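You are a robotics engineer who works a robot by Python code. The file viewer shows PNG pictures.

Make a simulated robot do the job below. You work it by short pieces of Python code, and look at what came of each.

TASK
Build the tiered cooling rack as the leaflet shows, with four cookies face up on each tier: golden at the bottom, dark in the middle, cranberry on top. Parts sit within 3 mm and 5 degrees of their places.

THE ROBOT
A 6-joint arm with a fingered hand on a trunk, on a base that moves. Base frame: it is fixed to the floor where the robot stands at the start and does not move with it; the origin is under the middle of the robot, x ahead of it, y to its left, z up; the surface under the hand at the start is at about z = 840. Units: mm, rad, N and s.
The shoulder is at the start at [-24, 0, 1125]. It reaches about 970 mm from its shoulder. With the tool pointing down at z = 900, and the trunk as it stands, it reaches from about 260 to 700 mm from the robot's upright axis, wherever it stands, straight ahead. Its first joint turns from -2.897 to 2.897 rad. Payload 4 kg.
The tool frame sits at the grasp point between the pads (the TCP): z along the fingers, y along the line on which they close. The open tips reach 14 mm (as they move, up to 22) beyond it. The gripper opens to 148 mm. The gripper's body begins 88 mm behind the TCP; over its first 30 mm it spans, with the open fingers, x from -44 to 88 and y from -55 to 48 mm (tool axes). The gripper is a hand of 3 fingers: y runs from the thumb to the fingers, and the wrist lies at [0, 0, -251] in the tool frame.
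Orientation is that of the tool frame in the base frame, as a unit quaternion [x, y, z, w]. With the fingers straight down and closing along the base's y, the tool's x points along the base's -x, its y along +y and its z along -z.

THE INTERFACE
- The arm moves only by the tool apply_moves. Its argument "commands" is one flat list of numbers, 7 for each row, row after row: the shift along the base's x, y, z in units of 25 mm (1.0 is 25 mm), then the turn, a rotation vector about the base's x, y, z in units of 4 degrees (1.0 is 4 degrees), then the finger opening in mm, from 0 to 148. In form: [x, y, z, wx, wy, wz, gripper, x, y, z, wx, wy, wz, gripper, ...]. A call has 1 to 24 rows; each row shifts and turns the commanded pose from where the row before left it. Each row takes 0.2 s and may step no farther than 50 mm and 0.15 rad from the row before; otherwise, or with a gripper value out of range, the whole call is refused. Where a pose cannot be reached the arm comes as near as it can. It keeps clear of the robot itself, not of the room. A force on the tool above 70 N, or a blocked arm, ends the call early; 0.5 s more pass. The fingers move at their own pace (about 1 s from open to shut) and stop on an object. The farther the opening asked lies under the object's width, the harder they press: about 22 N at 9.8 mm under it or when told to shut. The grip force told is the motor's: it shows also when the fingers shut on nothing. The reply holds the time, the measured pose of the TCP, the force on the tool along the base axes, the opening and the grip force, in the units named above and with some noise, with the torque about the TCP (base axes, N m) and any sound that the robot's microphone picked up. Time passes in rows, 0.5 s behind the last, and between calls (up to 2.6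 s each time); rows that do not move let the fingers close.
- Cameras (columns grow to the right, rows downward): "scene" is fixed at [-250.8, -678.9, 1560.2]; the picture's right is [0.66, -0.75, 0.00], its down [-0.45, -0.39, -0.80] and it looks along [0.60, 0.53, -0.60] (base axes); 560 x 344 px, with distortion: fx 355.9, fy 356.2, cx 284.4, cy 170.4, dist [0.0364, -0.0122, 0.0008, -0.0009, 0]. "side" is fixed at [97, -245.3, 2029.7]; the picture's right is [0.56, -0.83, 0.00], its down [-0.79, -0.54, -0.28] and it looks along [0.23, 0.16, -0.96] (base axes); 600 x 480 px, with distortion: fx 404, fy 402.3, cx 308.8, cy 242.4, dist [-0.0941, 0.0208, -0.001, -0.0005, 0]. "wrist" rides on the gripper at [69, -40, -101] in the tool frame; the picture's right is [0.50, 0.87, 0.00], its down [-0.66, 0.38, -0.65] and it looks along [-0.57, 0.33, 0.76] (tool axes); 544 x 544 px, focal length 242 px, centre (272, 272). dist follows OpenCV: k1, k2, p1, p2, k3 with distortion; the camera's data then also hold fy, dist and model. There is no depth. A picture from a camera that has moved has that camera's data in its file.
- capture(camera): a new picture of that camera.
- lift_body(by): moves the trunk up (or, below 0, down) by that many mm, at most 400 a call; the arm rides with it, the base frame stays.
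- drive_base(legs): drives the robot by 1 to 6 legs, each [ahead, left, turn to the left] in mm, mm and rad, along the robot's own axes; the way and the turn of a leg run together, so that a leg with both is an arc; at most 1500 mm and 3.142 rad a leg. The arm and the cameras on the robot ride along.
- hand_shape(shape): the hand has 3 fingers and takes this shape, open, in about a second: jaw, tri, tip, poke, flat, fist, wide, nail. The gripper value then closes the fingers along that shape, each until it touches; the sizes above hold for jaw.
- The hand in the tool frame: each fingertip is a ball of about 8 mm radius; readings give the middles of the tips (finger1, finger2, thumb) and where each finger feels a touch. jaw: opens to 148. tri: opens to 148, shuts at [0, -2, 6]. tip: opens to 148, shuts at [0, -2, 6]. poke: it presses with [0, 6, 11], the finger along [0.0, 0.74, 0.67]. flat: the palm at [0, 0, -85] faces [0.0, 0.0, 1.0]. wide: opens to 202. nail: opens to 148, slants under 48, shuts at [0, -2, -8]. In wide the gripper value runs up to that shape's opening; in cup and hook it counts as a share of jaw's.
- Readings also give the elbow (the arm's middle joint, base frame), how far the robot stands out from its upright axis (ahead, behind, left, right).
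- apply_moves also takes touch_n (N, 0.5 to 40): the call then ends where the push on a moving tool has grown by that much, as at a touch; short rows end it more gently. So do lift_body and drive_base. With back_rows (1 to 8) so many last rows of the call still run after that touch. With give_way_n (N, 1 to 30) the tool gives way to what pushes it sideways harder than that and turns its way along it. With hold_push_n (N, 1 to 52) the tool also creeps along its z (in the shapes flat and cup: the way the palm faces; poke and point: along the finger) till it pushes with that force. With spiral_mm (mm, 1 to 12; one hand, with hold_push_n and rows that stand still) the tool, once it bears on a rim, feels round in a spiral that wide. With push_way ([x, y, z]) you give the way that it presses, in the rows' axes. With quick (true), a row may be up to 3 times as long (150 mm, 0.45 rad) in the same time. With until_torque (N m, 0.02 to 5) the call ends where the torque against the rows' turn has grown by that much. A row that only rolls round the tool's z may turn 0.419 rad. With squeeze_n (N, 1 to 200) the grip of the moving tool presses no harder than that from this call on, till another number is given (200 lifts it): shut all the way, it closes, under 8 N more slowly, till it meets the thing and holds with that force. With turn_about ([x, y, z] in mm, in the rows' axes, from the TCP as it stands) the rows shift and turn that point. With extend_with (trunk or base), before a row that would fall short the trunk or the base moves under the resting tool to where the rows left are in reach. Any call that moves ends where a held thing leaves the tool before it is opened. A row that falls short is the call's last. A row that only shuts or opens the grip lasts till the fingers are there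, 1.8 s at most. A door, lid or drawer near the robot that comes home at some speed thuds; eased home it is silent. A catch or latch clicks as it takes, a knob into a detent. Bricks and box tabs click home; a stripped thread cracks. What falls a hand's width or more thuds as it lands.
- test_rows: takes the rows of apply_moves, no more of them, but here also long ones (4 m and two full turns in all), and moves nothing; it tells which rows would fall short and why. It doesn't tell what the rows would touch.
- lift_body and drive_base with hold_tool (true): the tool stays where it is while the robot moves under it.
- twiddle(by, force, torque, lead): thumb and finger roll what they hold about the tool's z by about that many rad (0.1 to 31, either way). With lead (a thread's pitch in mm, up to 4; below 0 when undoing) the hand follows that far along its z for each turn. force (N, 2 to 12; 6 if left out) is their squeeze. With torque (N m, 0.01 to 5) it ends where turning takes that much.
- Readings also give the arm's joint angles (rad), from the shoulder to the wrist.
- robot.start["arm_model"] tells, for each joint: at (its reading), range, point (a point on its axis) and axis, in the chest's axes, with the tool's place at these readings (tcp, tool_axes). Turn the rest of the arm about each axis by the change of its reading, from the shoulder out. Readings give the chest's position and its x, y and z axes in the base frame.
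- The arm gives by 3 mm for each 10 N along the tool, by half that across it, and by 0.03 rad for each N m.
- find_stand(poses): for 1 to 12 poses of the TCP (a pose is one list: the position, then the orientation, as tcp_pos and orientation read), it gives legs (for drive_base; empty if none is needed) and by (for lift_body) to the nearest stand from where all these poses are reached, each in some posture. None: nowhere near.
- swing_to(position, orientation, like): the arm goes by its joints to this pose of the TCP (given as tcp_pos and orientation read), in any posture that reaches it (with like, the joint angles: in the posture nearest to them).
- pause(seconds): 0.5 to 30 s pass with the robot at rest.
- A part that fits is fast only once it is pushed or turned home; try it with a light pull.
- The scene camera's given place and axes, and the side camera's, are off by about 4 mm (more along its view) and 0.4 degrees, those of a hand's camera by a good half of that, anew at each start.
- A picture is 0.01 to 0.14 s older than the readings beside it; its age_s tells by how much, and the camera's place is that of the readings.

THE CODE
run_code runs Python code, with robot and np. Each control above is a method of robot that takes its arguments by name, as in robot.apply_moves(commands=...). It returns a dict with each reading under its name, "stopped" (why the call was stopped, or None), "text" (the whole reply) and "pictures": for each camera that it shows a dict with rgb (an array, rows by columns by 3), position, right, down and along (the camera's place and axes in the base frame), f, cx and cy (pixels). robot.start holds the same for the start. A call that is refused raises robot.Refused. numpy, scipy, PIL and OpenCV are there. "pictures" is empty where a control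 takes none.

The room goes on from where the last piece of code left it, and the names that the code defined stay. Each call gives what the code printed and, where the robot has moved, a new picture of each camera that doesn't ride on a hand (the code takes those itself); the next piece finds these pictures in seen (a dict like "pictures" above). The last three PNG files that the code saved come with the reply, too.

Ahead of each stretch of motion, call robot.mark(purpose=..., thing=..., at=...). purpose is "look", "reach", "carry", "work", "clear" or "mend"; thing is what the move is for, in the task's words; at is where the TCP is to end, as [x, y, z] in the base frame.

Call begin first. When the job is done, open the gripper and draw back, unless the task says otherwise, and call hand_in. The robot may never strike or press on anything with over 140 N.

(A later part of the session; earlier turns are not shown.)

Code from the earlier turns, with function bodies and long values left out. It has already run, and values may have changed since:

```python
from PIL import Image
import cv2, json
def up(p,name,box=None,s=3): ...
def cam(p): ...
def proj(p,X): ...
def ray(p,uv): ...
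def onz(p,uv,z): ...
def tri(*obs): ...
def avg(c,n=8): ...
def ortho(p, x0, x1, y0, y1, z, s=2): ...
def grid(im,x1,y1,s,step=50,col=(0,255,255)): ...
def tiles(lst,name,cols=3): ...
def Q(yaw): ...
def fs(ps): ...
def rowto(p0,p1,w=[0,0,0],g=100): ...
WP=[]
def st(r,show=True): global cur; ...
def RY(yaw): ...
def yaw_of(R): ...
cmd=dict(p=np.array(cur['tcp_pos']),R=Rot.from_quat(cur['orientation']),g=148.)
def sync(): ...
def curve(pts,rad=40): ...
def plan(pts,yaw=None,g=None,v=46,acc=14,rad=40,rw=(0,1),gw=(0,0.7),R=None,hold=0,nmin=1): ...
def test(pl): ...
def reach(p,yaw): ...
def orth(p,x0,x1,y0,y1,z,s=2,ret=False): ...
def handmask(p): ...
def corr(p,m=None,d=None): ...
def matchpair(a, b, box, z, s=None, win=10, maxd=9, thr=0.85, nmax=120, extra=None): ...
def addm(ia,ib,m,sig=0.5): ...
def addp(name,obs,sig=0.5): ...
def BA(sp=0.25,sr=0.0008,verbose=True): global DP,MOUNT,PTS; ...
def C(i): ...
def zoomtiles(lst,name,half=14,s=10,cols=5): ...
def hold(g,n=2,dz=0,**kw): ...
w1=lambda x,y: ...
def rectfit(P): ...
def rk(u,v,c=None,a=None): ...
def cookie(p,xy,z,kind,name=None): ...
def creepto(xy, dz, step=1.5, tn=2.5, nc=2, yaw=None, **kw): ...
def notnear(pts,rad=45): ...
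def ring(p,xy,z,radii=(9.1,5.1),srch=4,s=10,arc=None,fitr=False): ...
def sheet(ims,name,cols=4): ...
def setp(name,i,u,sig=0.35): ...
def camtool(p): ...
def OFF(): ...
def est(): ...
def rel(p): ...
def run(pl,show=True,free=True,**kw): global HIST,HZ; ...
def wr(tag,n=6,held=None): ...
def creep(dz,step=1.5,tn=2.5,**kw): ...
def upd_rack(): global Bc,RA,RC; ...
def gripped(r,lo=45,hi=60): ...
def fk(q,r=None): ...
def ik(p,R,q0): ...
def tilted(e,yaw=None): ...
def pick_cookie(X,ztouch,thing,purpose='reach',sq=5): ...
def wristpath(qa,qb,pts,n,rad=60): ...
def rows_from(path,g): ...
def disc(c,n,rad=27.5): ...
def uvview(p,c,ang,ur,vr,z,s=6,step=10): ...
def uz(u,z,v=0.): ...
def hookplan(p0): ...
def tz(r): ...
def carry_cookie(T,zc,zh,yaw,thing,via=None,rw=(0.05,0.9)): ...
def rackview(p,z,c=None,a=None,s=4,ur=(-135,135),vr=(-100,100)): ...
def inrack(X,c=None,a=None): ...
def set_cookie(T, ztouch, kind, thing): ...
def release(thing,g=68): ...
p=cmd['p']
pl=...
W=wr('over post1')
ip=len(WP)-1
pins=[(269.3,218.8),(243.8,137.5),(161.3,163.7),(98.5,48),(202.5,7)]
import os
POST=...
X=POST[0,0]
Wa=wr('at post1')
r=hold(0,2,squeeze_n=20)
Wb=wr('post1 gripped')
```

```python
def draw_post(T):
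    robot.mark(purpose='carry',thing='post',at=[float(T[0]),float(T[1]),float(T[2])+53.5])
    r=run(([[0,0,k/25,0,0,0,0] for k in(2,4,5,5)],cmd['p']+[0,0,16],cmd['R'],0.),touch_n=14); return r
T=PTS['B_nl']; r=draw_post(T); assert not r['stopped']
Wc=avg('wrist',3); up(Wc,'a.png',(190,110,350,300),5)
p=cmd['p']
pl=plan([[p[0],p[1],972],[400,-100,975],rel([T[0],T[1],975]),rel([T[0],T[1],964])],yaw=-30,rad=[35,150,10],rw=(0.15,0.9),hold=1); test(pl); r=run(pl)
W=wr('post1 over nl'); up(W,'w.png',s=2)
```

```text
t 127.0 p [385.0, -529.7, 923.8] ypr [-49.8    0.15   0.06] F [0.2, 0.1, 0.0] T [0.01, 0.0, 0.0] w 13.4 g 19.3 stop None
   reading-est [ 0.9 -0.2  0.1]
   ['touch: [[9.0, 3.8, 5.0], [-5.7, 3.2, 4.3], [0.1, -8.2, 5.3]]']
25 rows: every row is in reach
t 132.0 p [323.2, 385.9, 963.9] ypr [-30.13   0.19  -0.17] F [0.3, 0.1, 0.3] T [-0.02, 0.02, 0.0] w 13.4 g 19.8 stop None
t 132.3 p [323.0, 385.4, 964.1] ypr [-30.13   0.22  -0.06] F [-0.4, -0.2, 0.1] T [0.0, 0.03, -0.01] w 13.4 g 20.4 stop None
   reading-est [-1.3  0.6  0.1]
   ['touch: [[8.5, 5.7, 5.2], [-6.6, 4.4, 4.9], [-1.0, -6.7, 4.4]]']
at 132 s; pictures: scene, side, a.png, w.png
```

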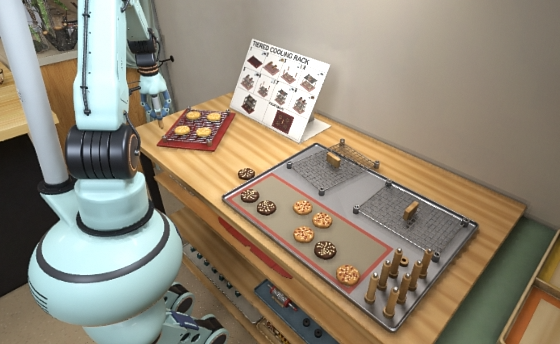

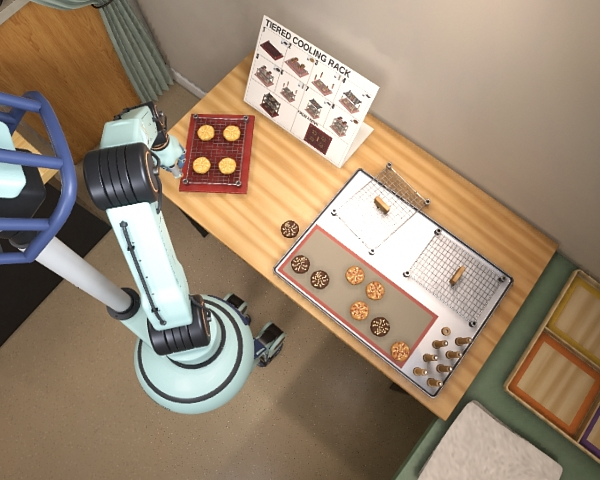

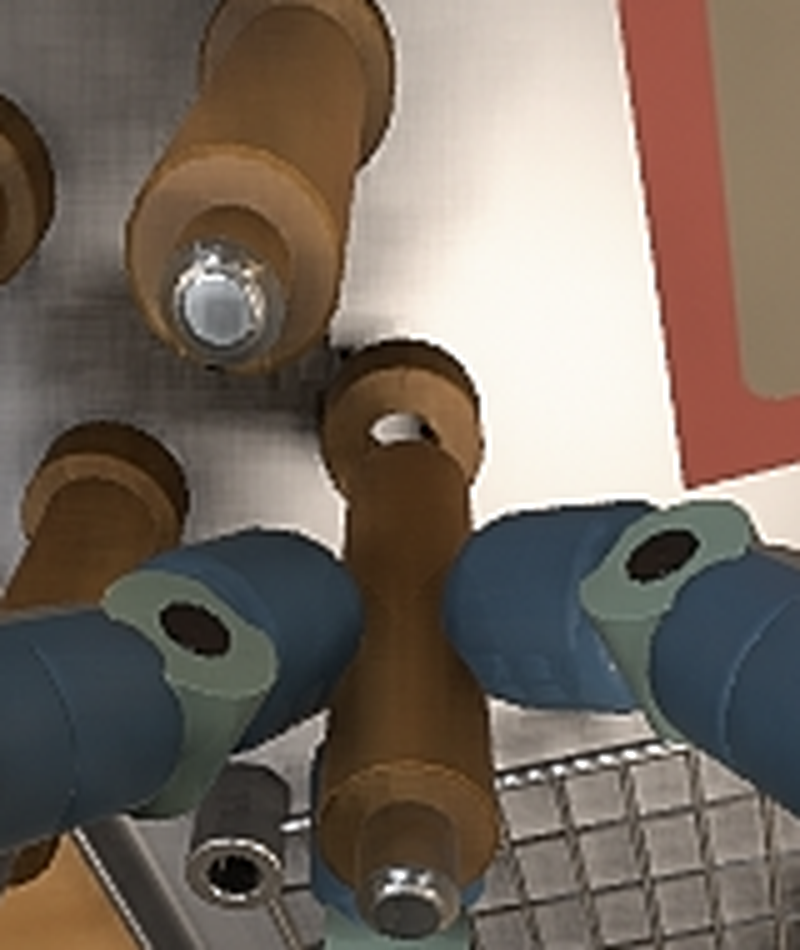

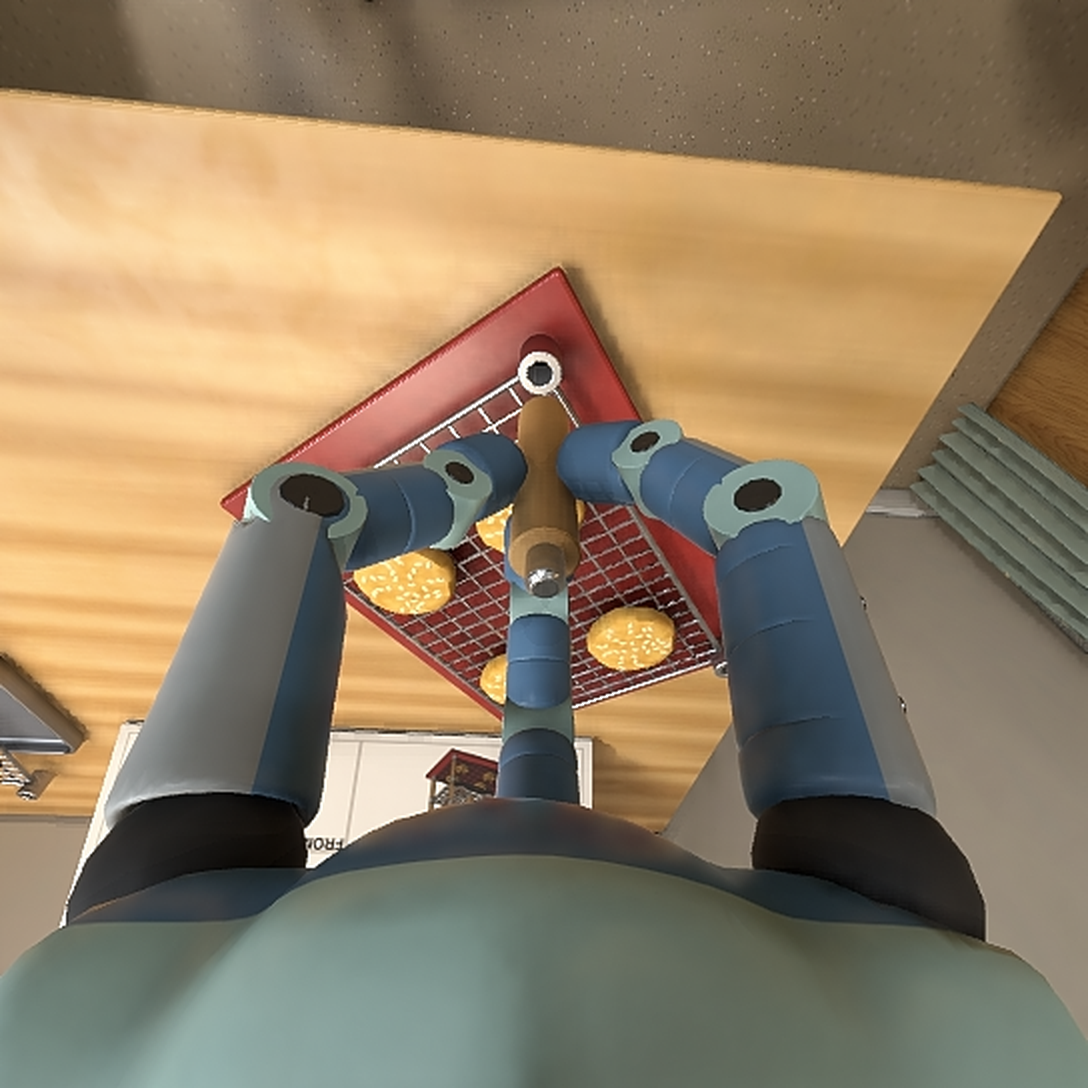

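```python
def arcfit(p,xy,z,rad,a0,a1,srch=3,s=12,H=14):
    # circle of known radius; a0..a1: degrees from the direction toward the camera
    im,uv,P3=orth(p,xy[0]-H,xy[0]+H,xy[1]-H,xy[1]+H,z,s,True)
    f=cv2.GaussianBlur(np.sqrt(im.astype(np.float32)),(0,0),2.5)
    gx=np.stack([cv2.Sobel(f[...,k],cv2.CV_32F,1,0) for k in range(3)],-1); gy=np.stack([cv2.Sobel(f[...,k],cv2.CV_32F,0,1) for k in range(3)],-1)
    d=p['position'][:2]-np.array(xy[:2]); th=np.arctan2(-d[0],-d[1])+np.radians(np.arange(a0,a1+1,4)); c_,s_=np.cos(th),np.sin(th)
    def score(x):
        X=(x[0]+rad*s*c_).astype(np.float32)[None]; Y=(x[1]+rad*s*s_).astype(np.float32)[None]
        a=cv2.remap(gx,X,Y,cv2.INTER_LINEAR)[0]*c_[:,None]+cv2.remap(gy,X,Y,cv2.INTER_LINEAR)[0]*s_[:,None]
        return np.sqrt(np.linalg.norm(a,axis=1)+0.1).mean()
    g=np.arange(-srch*s,srch*s+1,1.5)+H*s; x=max(((a,b) for a in g for b in g),key=score)
    im=im.copy(); cv2.circle(im,(int(x[0]*8),int(x[1]*8)),int(rad*s*8),(0,255,0),1,cv2.LINE_AA,3)
    return np.array([xy[0]+H-x[1]/s,xy[1]+H-x[0]/s,z]),im
def post_ends(i,zb):
    p=C(i); t=WP[i]['tcp']; b,im1=arcfit(p,t[:2],zb,8.0,-88,88); tp,im2=arcfit(p,t[:2],zb+72,8.0,-120,120); return b,tp,[im1,im2]
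def incam(i,d):
    a=np.radians(yaw_of(WP[i]['Rt'])+30); return np.array([d[0]*np.cos(a)+d[1]*np.sin(a),-d[0]*np.sin(a)+d[1]*np.cos(a)]).round(2)
ims=[]; n=len(WP)
for i,zb in((n-3,854.5),(n-2,854.5),(n-1,WP[-1]['tcp'][2]-53.2)):
    b,tp,im=post_ends(i,zb); ims+=im; t=WP[i]['tcp']; print(WP[i]['tag'],t.round(1),'bottom',incam(i,b-t),'top',incam(i,tp-t))
Xs,u,rr,im=ring(C(-1),PTS['B_nl'],873.5,radii=(9.05,5.0)); print('sleeve',Xs.round(1),'post',b.round(1),'shift',(Xs-b)[:2].round(2)); ims.append(im[:336,:336])
sheet(ims,'a.png',4)
```

```text
at post1 [ 383.9 -530.2  907.2] bottom [0.55 1.79] top [-1.85  1.46]
post1 gripped [ 383.9 -530.5  907.5] bottom [1.17 2.28] top [-1.54  1.7 ]
post1 over nl [324.1 385.1 964.3] bottom [-0.26  2.37] top [-0.38  2.25]
sleeve [324.2 385.4 873.5] post [323.8 387.4 911.1] shift [ 0.38 -2.02]
at 132 s; pictures: a.png
```

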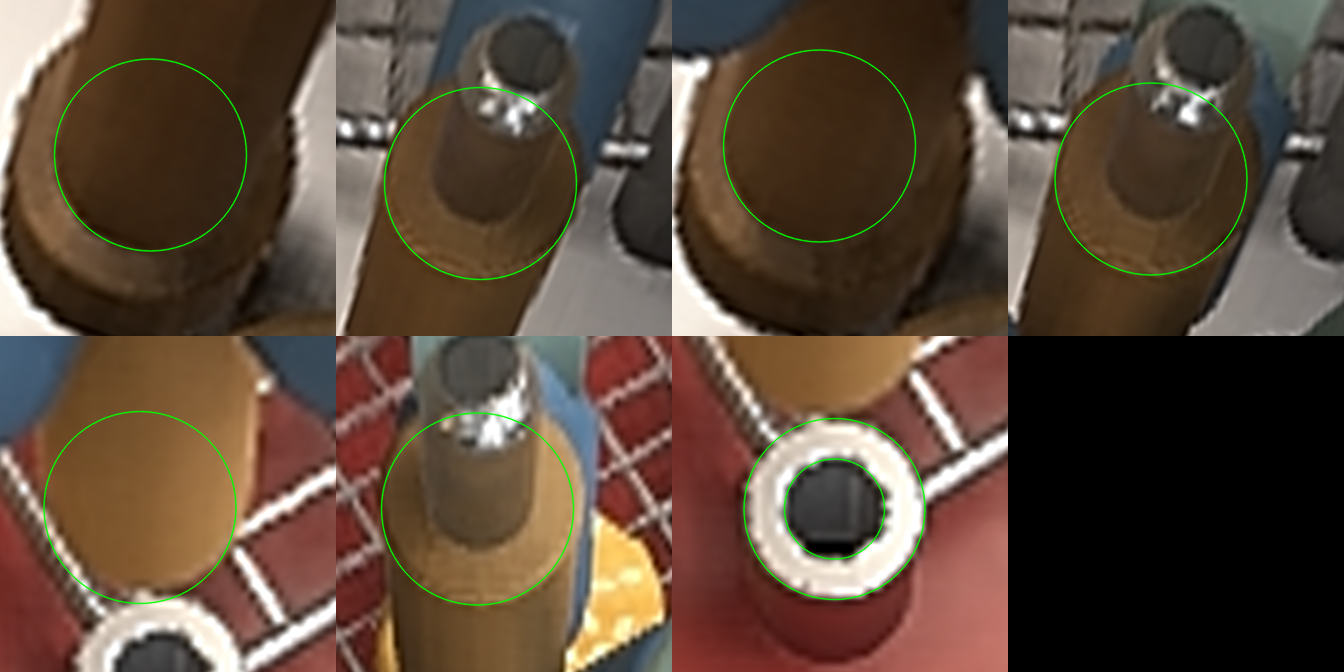

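```python
robot.mark(purpose='carry',thing='post',at=[323.5,383,926.5])
q=cmd['p']+[-0.6,-2.0,0]; q[2]=rel([0,0,939.5])[2]
run(plan([q+[0,0,8],q],rad=6,acc=7))
W=wr('post1 at mouth'); 
r=creep(-16,step=1.3,tn=4); print(r['text'])
W2_=wr('post1 in'); tiles([(W,(210,140,330,300),6),(W2_,(210,140,330,300),6)],'a.png',2)
```

```text
t 133.4 p [325.5, 384.1, 939.8] ypr [-30.13   0.22  -0.06] F [-0.7, 0.6, -1.0] T [0.01, -0.04, -0.02] w 13.8 g 20.0 stop None
   reading-est [1.7 1.2 0.2]
   ['touch: [[9.9, 4.6, 5.3], [-6.2, 5.4, 5.5], [-0.4, -6.8, 4.0]]']
t 136.5 p [323.7, 382.6, 923.6] ypr [-30.13   0.22  -0.06] F [0.2, -0.8, -0.1] T [0.01, 0.0, -0.01] w 12.9 g 19.9 stop None
   reading-est [-0.1 -0.2  0. ]
   ['touch: [[8.7, 5.3, 4.8], [-5.6, 4.7, 5.3], [0.0, -6.7, 5.3]]']
time_s: 136.5
tcp_pos: [323.7, 382.6, 923.6]
orientation: [0.26, 0.966, 0.0, -0.002]
contact_force: [0.2, -0.8, -0.1]
wrist_torque: [0.01, 0.0, -0.01]
width: 12.9
gripper_force: 19.9
shape: jaw
fingertips: [[12.5, 7.5, 5.0], [-9.9, 7.5, 5.0], [-0.3, -11.7, 4.7]]
touch: [[8.7, 5.3, 4.8], [-5.6, 4.7, 5.3], [0.0, -6.7, 5.3]]
joint angles: [-0.866, 0.482, 0.0, 1.897, -0.154, 0.684, -0.099]
elbow: [175.3, 185.9, 1420.4]
joints allow a turn about the tool's z of: [2.967, -2.793]
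trunk travel left (down, up): [-275.0, 42.0]
robot x, y, heading: [18.9, 28.3, -0.035]
stands out: [350.0, 278.0, 421.0, 260.0]
chest position: [-33.5, 34.9, 1130.0]
chest axes: [[0.9905, -0.0365, -0.1322], [0.0368, 0.9993, 0.0], [0.1322, -0.0049, 0.9912]]
stops so far: 1
at 137 s; pictures: scene, side, a.png
```

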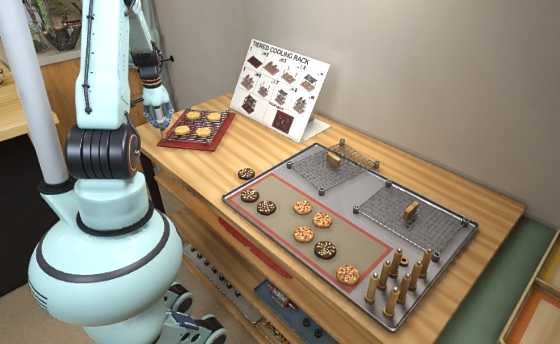

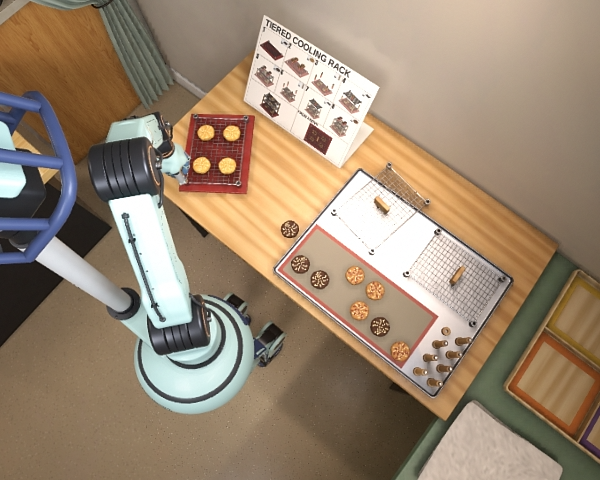

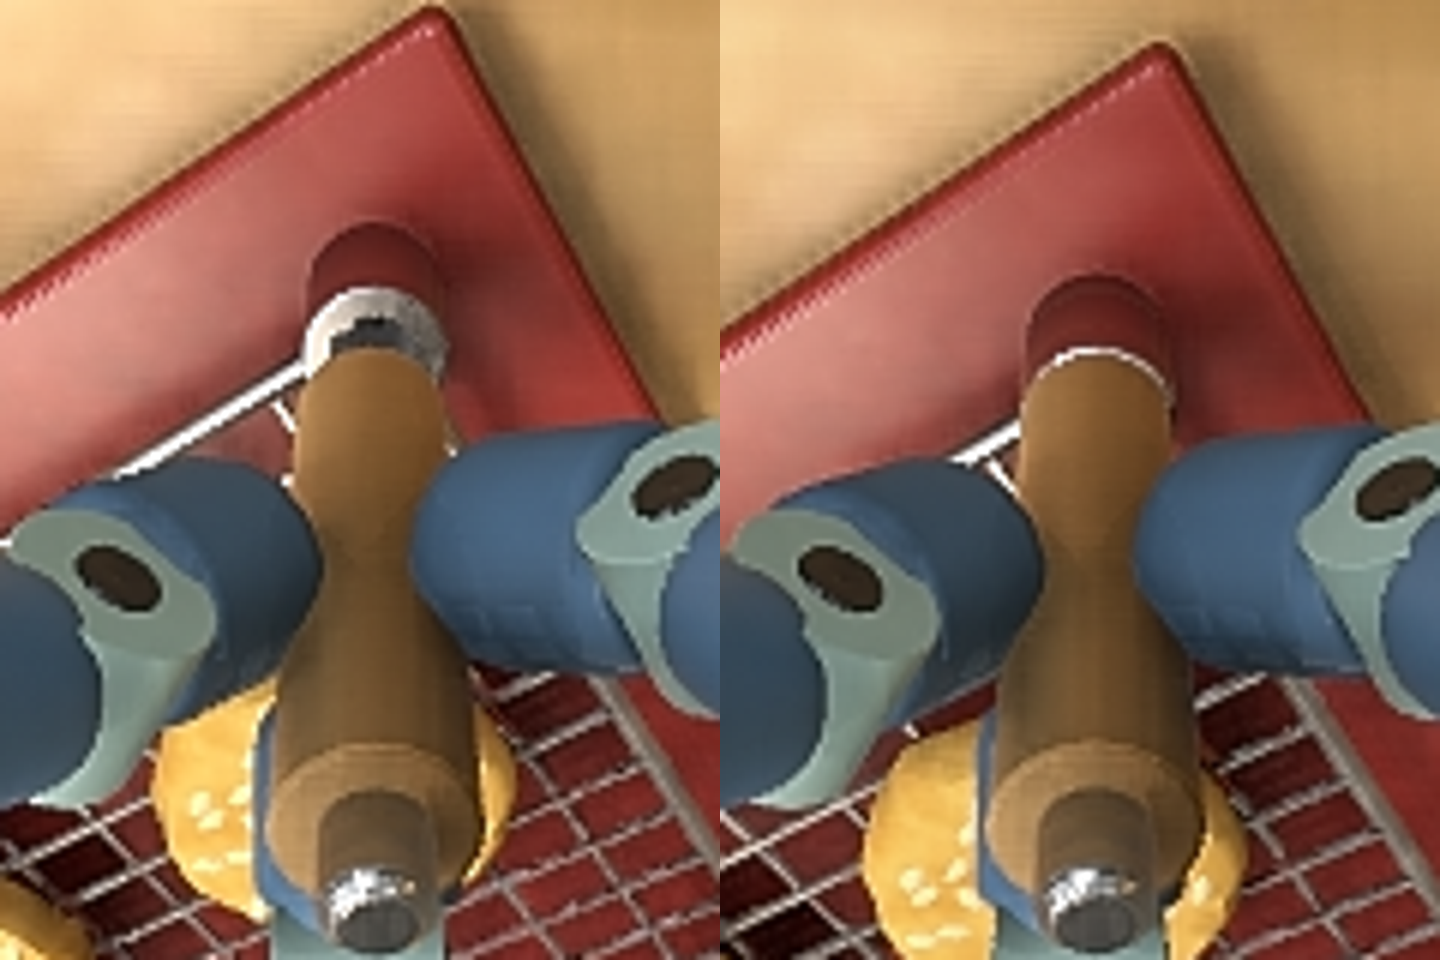

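```python
robot.mark(purpose='work',thing='post',at=[323.7,382.8,921])
r=creep(-7,step=0.8,tn=9); print(r['text'])
W3_=wr('post1 home'); tiles([(W2_,(210,140,330,300),6),(W3_,(210,140,330,300),6)],'a.png',2)
```

```text
t 138.4 p [325.2, 382.8, 923.5] ypr [-30.13   0.22  -0.06] F [-0.2, 0.3, 1.6] T [0.02, 0.03, 0.0] w 13.1 g 19.9 stop stopped in row 7: the force on the tool changed by as much as was asked; the commanded pose now lies on the row's line, as far along as the tool got
time_s: 138.4
tcp_pos: [325.2, 382.8, 923.5]
orientation: [0.26, 0.966, 0.0, -0.002]
contact_force: [-0.2, 0.3, 1.6]
wrist_torque: [0.02, 0.03, 0.0]
width: 13.1
gripper_force: 19.9
shape: jaw
fingertips: [[12.5, 7.5, 5.0], [-9.9, 7.5, 5.0], [-0.3, -11.7, 4.7]]
touch: [[9.6, 4.9, 4.4], [-5.8, 5.3, 4.4], [0.2, -7.2, 4.7]]
joint angles: [-0.864, 0.485, 0.0, 1.895, -0.154, 0.682, -0.101]
elbow: [175.9, 184.6, 1416.2]
joints allow a turn about the tool's z of: [2.967, -2.793]
trunk travel left (down, up): [-275.0, 42.0]
robot x, y, heading: [18.9, 28.3, -0.035]
stands out: [350.0, 278.0, 421.0, 260.0]
chest position: [-33.6, 34.8, 1130.0]
chest axes: [[0.9906, -0.0365, -0.1322], [0.0368, 0.9993, 0.0001], [0.1321, -0.005, 0.9912]]
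stops so far: 1
stopped in row 7: the force on the tool changed by as much as was asked; the commanded pose now lies on the row's line, as far along as the tool got
at 138 s; pictures: scene, side, a.png
```

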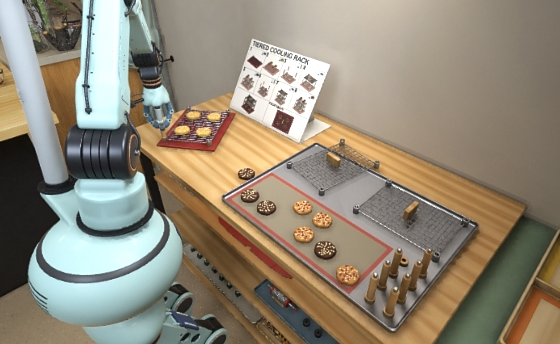

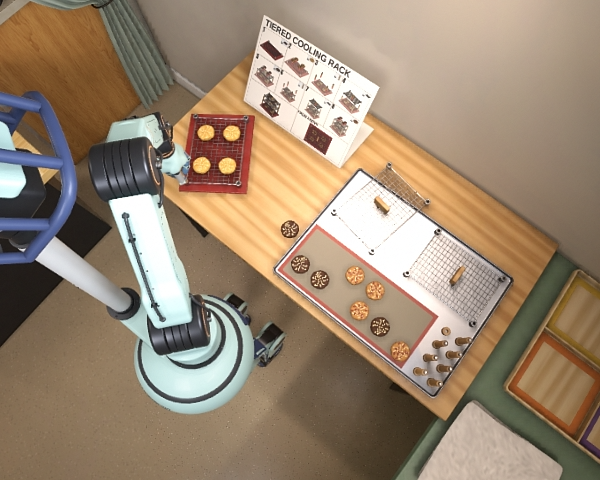

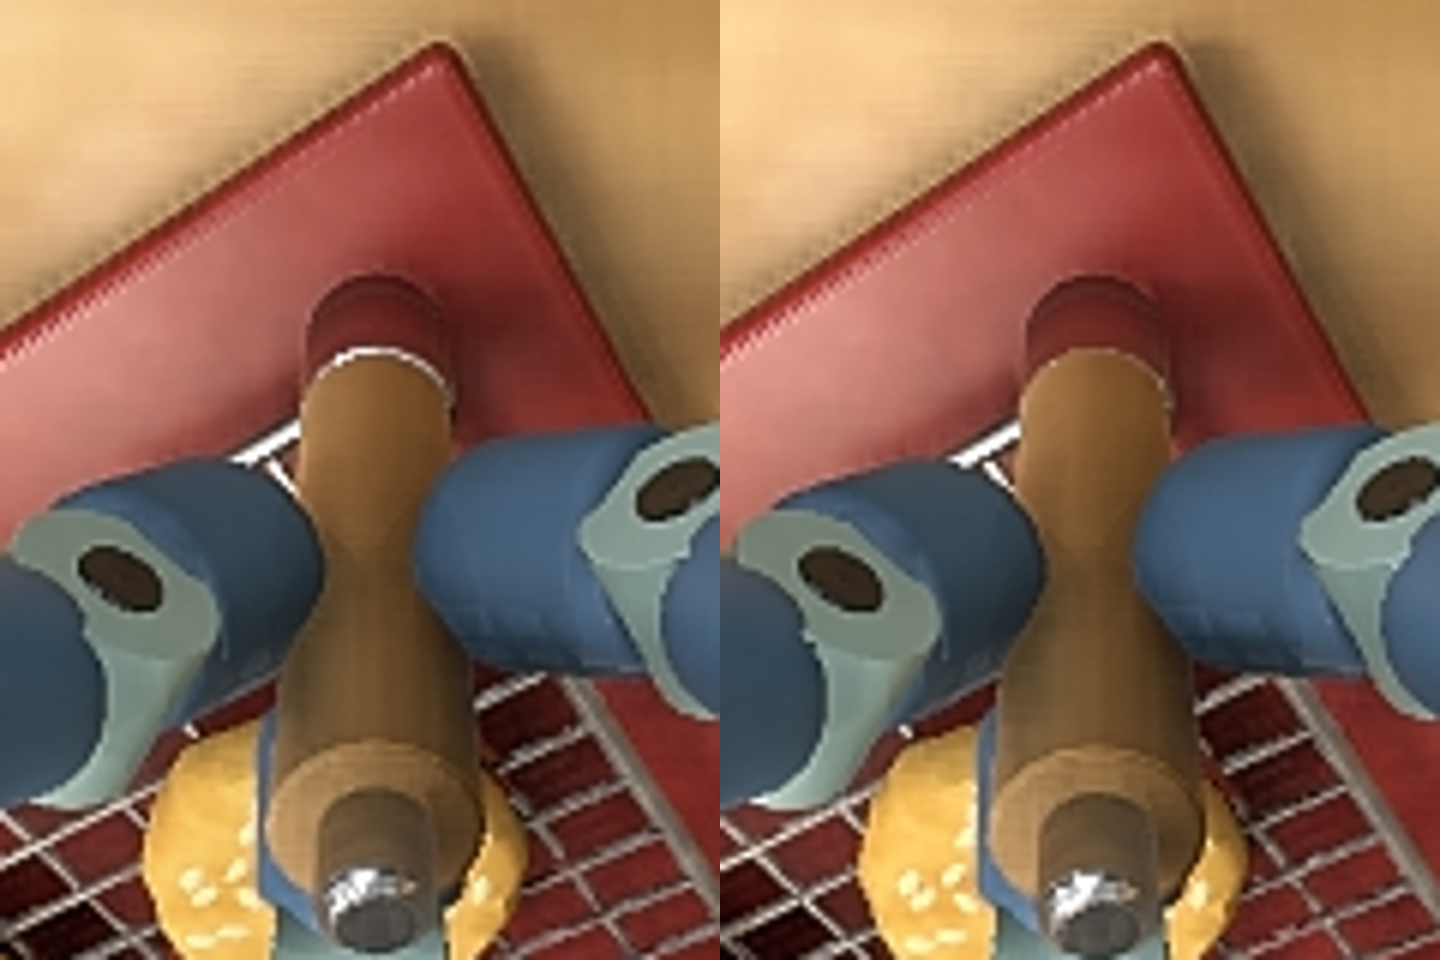

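```python
robot.mark(purpose='work',thing='post',at=[323.7,382.8,926])
r=run(([[0,0,0.7/25,0,0,0,0]]*4+[[0]*7]*2,cmd['p']+[0,0,2.8],cmd['R'],0.),touch_n=5,free=False); print(r['text'][-300:])
W4_=avg('wrist',4); tiles([(W3_,(210,140,330,300),6),(W4_,(210,140,330,300),6)],'a.png',2)
```

```text
t 140.1 p [324.6, 384.1, 925.5] ypr [-30.13   0.22  -0.06] F [-0.8, -0.4, -0.8] T [-0.04, 0.02, -0.01] w 13.1 g 20.1 stop None
   ['touch: [[9.1, 5.2, 4.3], [-5.9, 5.3, 4.5], [0.1, -7.0, 5.0]]']
ool's z of: [2.967, -2.793]
trunk travel left (down, up): [-275.0, 42.0]
robot x, y, heading: [18.9, 28.3, -0.035]
stands out: [350.0, 278.0, 421.0, 260.0]
chest position: [-33.5, 34.9, 1130.0]
chest axes: [[0.9905, -0.0365, -0.1322], [0.0368, 0.9993, 0.0], [0.1321, -0.0049, 0.9912]]
stops so far: 1
at 140 s; pictures: scene, side, a.png
```

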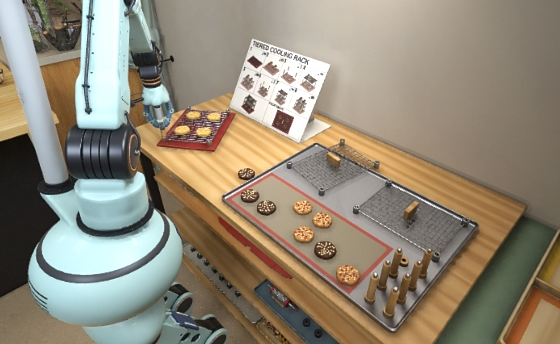

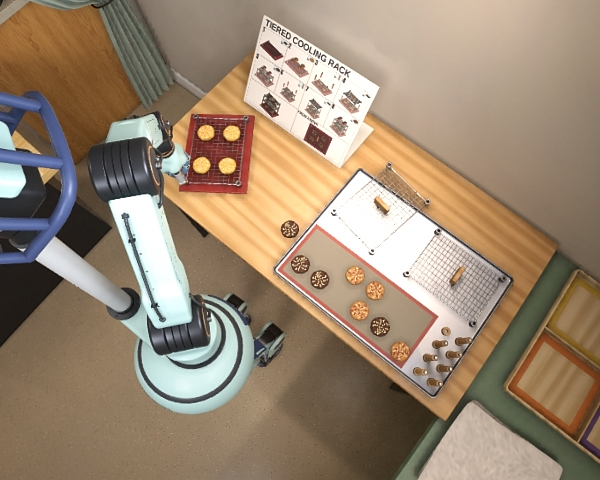

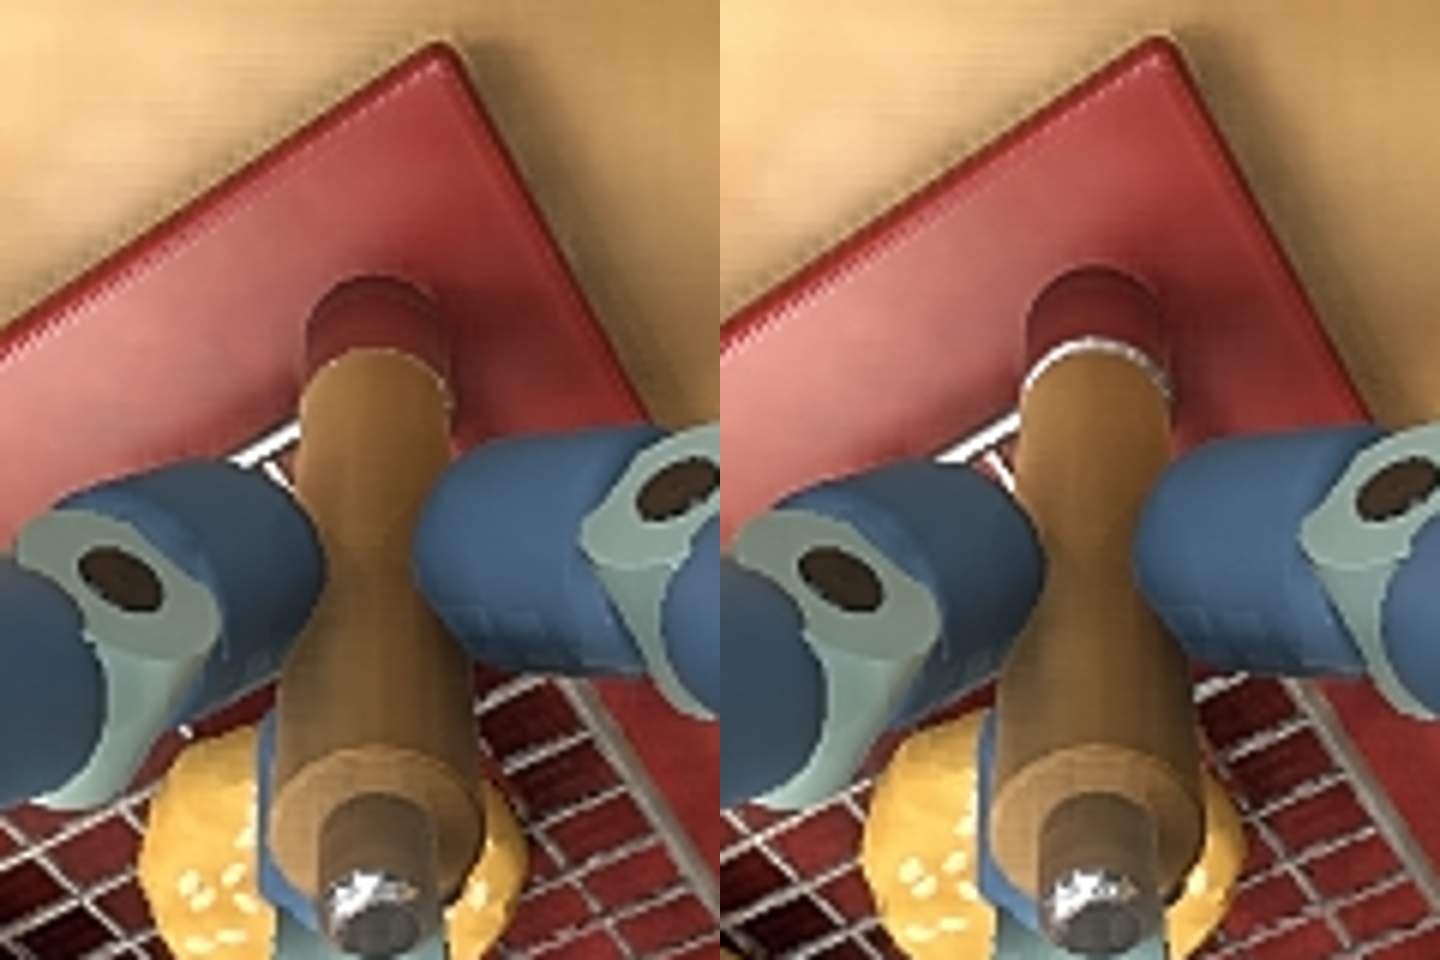

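```python
robot.mark(purpose='work',thing='post',at=[323.7,382.8,922])
r=creep(-15,step=1.5,tn=24); print([l for l in r['text'].split('\n') if not any(l.startswith(k) for k in('joint','elbow','trunk','robot','stands','chest','shape','orient'))])
W5_=avg('wrist',4)
r=run(([[0,0,0.7/25,0,0,0,0]]*4+[[0]*7]*2,cmd['p']+[0,0,2.8],cmd['R'],0.),touch_n=5,free=False)
W6_=avg('wrist',4); tiles([(W5_,(210,140,330,300),6),(W6_,(210,140,330,300),6)],'a.png',2)
```

```text
t 142.8 p [324.9, 383.2, 922.3] ypr [-30.27   0.31   0.27] F [0.8, 0.0, 3.5] T [0.02, 0.04, 0.0] w 15.1 g 19.9 stop stopped in row 10: the force on the tool changed by as much as was asked; the commanded pose now lies on the row's line, as far along as the tool got
['time_s: 142.8', 'tcp_pos: [324.9, 383.2, 922.3]', 'contact_force: [0.8, 0.0, 3.5]', 'wrist_torque: [0.02, 0.04, 0.0]', 'width: 15.1', 'gripper_force: 19.9', 'fingertips: [[12.5, 7.5, 5.0], [-10.0, 5.5, 4.1], [-0.1, -11.3, 4.2]]', 'touch: [[9.2, 4.4, 5.2], [-5.9, 3.0, 4.8], [0.0, -7.1, 3.5]]', 'stops so far: 1', "stopped in row 10: the force on the tool changed by as much as was asked; the commanded pose now lies on the row's line, as far along as the tool got"]
t 144.1 p [324.7, 382.6, 924.0] ypr [-30.27   0.     0.  ] F [-0.7, 0.5, -0.4] T [0.02, -0.02, 0.01] w 15.1 g 20.1 stop None
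   ['touch: [[8.8, 5.1, 4.6], [-6.3, 3.9, 5.5], [-0.7, -6.7, 3.8]]']
at 144 s; pictures: scene, side, a.png
```

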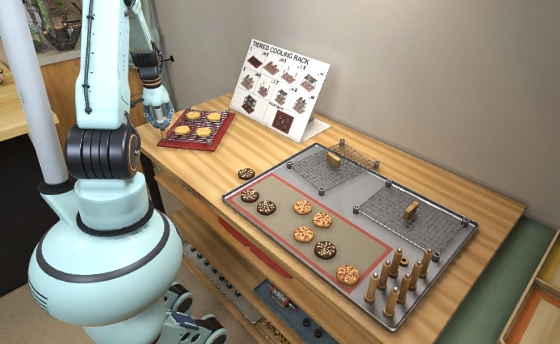

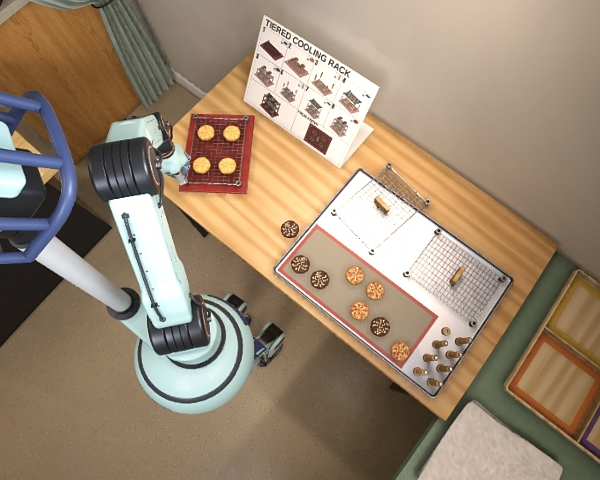

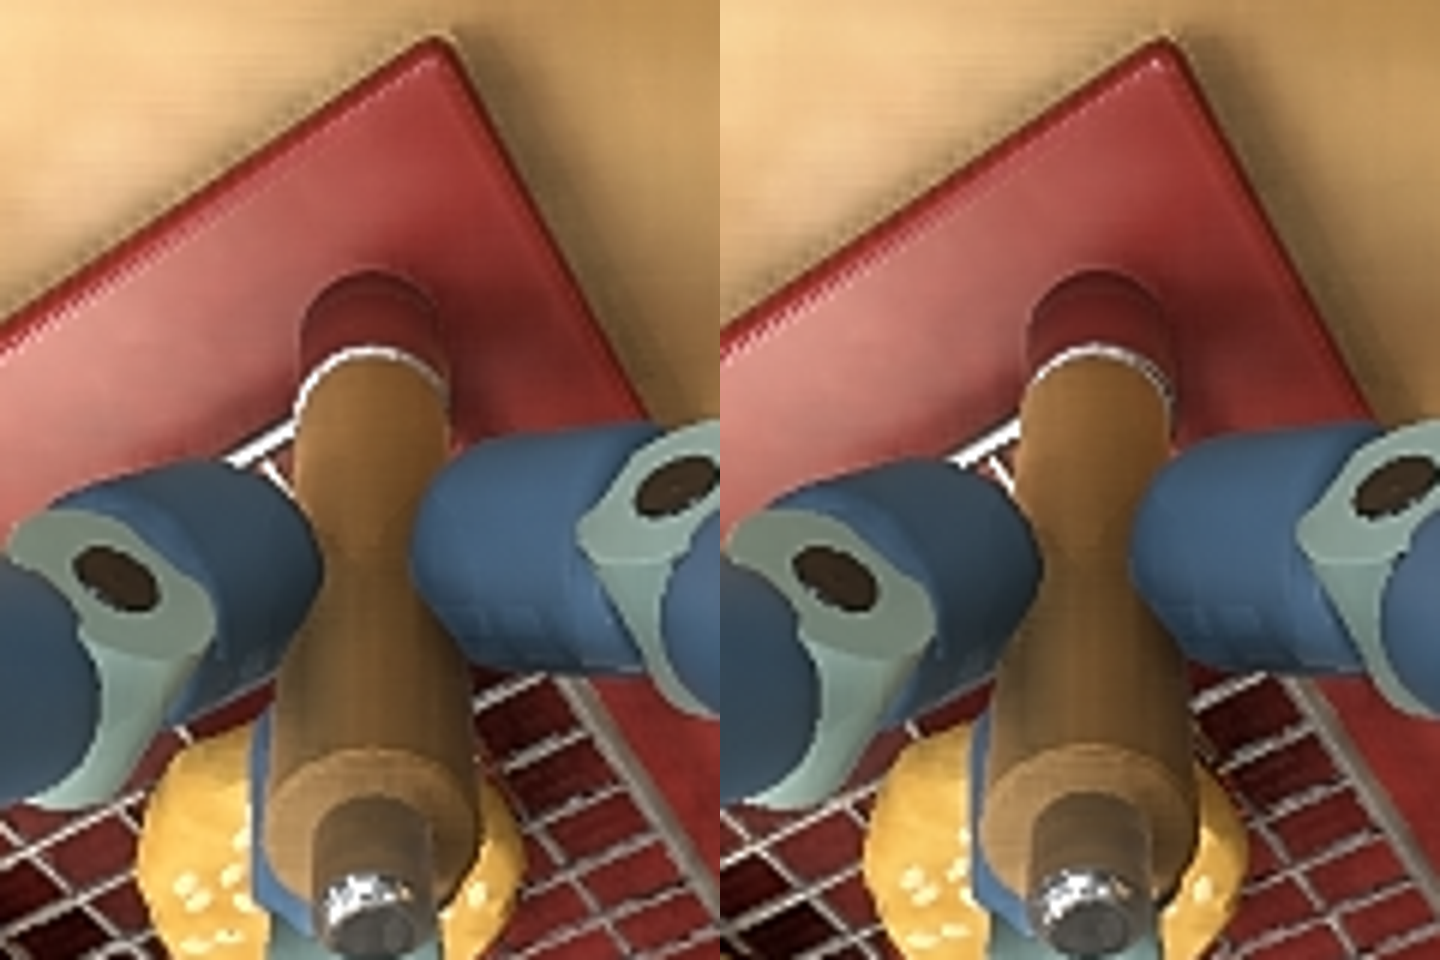

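```python
robot.mark(purpose='work',thing='post',at=[323.7,382.8,922])
r=creep(-6,step=1.0,tn=3)
robot.mark(purpose='clear',thing='post',at=[324,383,985])
run(([[0]*6+[36]],cmd['p'],cmd['R'],36.),show=False)
Wr=wr('post1 released'); up(Wr,'a.png',(190,130,350,330),4)
X=POST[1,0]; robot.mark(purpose='reach',thing='post',at=[X[0],X[1],908]); p=cmd['p']
pl=plan([[p[0],p[1],990],[380,-100,985],rel([X[0],X[1],982]),rel([X[0],X[1],960])],yaw=-50,g=34,rad=[14,150,18],rw=(0.15,0.9),gw=(0.2,0.6)); test(pl); r=run(pl)
W=wr('over post2'); up(W,'w.png',s=1.5)
def pintop(i,xy,z=935.5):
    X,u,rr,im=ring(C(i),xy,z,radii=(2.8,4.3),srch=3); return X,im
Xp,im=pintop(-1,X); print(Xp[:2]-X); b,im2=arcfit(C(-1),X,925,8.0,-130,130); print(b[:2]-X); sheet([im[:336,:336],im2],'b.png',2)
```

```text
t 145.5 p [322.9, 382.9, 921.8] ypr [-30.27   0.     0.  ] F [-0.2, 0.1, 0.6] T [0.01, 0.0, -0.01] w 15.1 g 20.2 stop stopped in row 4: the force on the tool changed by as much as was asked; the commanded pose now lies on the row's line, as far along as the tool got
25 rows: every row is in reach
t 151.9 p [337.2, -525.9, 969.5] ypr [-50.31   0.15   0.06] F [0.4, -0.4, -0.8] T [0.01, -0.01, 0.01] w 33.5 g 0.1 stop None
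t 152.6 p [337.2, -526.1, 960.6] ypr [-50.05   0.15   0.06] F [-0.5, -0.2, 0.1] T [0.0, -0.04, -0.01] w 33.5 g 0.0 stop None
   reading-est [ 1.  -0.6  0.3]
[0.13941925 0.24435074]
[ 0.625 -0.5  ]
at 153 s; pictures: scene, side, a.png, w.png, b.png
```

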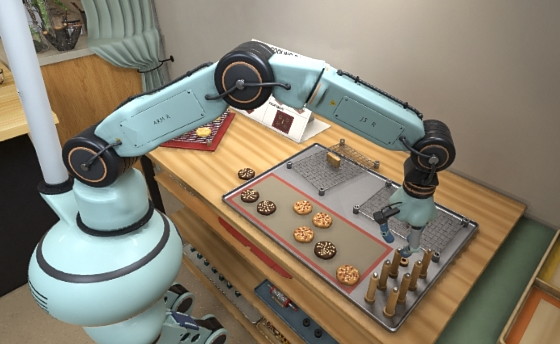

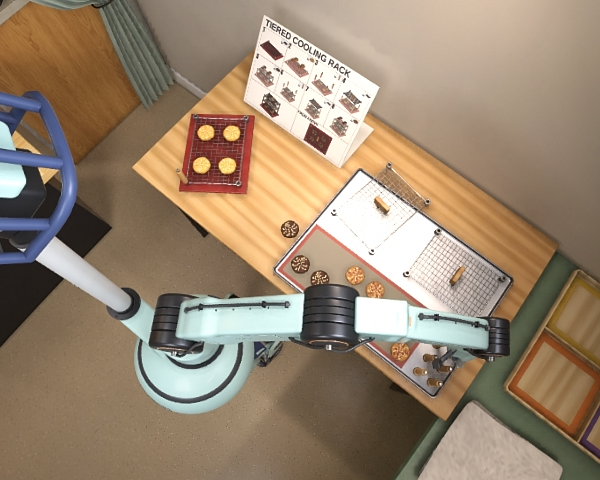

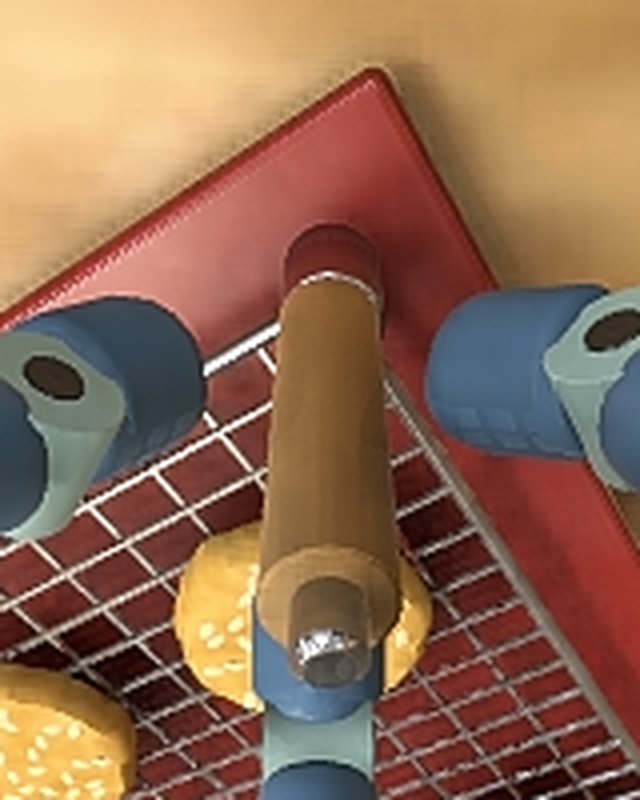

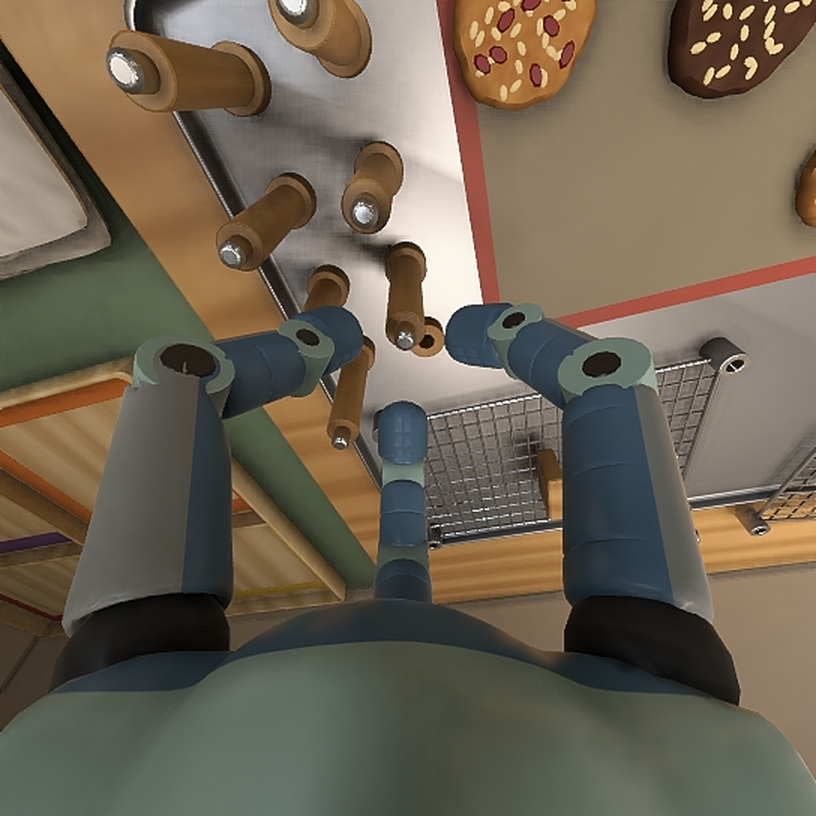

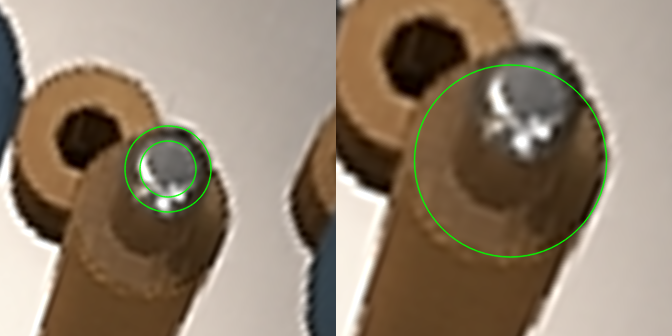

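```python
def grip_post(X,z=908,guard=False):
    robot.mark(purpose='reach',thing='post',at=[float(X[0]),float(X[1]),z])
    if guard:
        run(plan([rel([X[0],X[1],z+24])],acc=9),show=False)
        r=run(([[0,0,-4/25,0,0,0,cmd['g']]]*6,cmd['p']+[0,0,-24],cmd['R'],cmd['g']),touch_n=2.5); assert not r['stopped'] and not r.get('touch')
    else: run(plan([rel([X[0],X[1],z+30]),rel([X[0],X[1],z])],rad=10,acc=10),show=False)
    r=hold(0,1,squeeze_n=20); assert gripped(r,10,18); return r
def lift_post(T,zs,pts,yaw,rad,rw=(0.15,0.9),hover=45):
    robot.mark(purpose='carry',thing='post',at=[float(T[0]),float(T[1]),zs+50.5])
    pl=plan(pts+[rel([T[0],T[1],zs+50.5+hover])],yaw=yaw,rad=rad,rw=rw,v=49.5,acc=16); test(pl); return pl
def aim_post(T,zs,name=None,below=50.5):
    i=len(WP)-1; p=C(i); t=WP[i]['tcp']
    Xs,u,rr,im=ring(p,T,zs,radii=(9.05,5.0)); b,im1=arcfit(p,t[:2],t[2]-below,8.3,-80,80,srch=3.5); tp,im2=arcfit(p,t[:2],t[2]-below+67.5,8.0,-120,120)
    sheet([im[:336,:336],im1,im2],'a.png',3)
    print('   sleeve',Xs.round(1),(Xs[:2]-T[:2]).round(1),'bottom',incam(i,b-t),'top',incam(i,tp-t),'shift',(Xs-b)[:2].round(2)); return (Xs-b)[:2],u
for i in [k for k,p in enumerate(WP) if p['tag'] in('post1 over nl','post1 at mouth','post1 home')]:
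    t=WP[i]['tcp']; b,_=arcfit(C(i),t[:2]+[0.5,1.5],t[2]-50.5,8.3,-80,80,srch=1.5); tp,_=arcfit(C(i),t[:2],t[2]+17,8.0,-120,120); print(WP[i]['tag'],b.round(1),incam(i,b-t),incam(i,tp-t))
grip_post(POST[1,0]-[0.2,0.5])
T=PTS['B_nr']; p=cmd['p']
r=run(lift_post(T,872.5,[[p[0],p[1],974],[400,-100,977]],-20,[32,150]))
W=wr('post2 over nr'); up(W,'w.png',s=1.5); sh,u=aim_post(T,872.5)
```

```text
post1 over nl [323.3 386.4 913.8] [-0.75  1.37] [1.12 1.75]
post1 at mouth [324.2 385.2 889. ] [-0.38  1.87] [1.86 3.01]
post1 home [324.  385.1 872.7] [-0.38  2.62] [1.49 2.25]
t 155.2 p [337.5, -527.2, 907.6] ypr [-50.16   0.21  -0.1 ] F [0.1, 1.0, -0.5] T [0.0, 0.01, -0.01] w 12.6 g 14.5 stop None
   ['touch: [[8.0, 3.3, 6.2], [-6.7, 4.2, 7.1], [0.2, -9.0, 4.4]]']
20 rows: every row is in reach
t 159.7 p [415.3, 239.0, 966.4] ypr [-20.39   0.32  -0.17] F [-0.6, -0.9, 0.2] T [0.01, 0.0, 0.01] w 13.6 g 20.0 stop None
   reading-est [ 1.6 -0.8 -1.2]
   ['touch: [[6.3, 5.0, 5.3], [-7.2, 2.9, 4.8], [0.5, -9.2, 4.9]]']
   sleeve [414.  241.2 872.5] [0.4 1.4] bottom [-2.36  0.27] top [ 1.93 -1.34] shift [1.86 1.94]
at 160 s; pictures: scene, side, w.png, a.png
```

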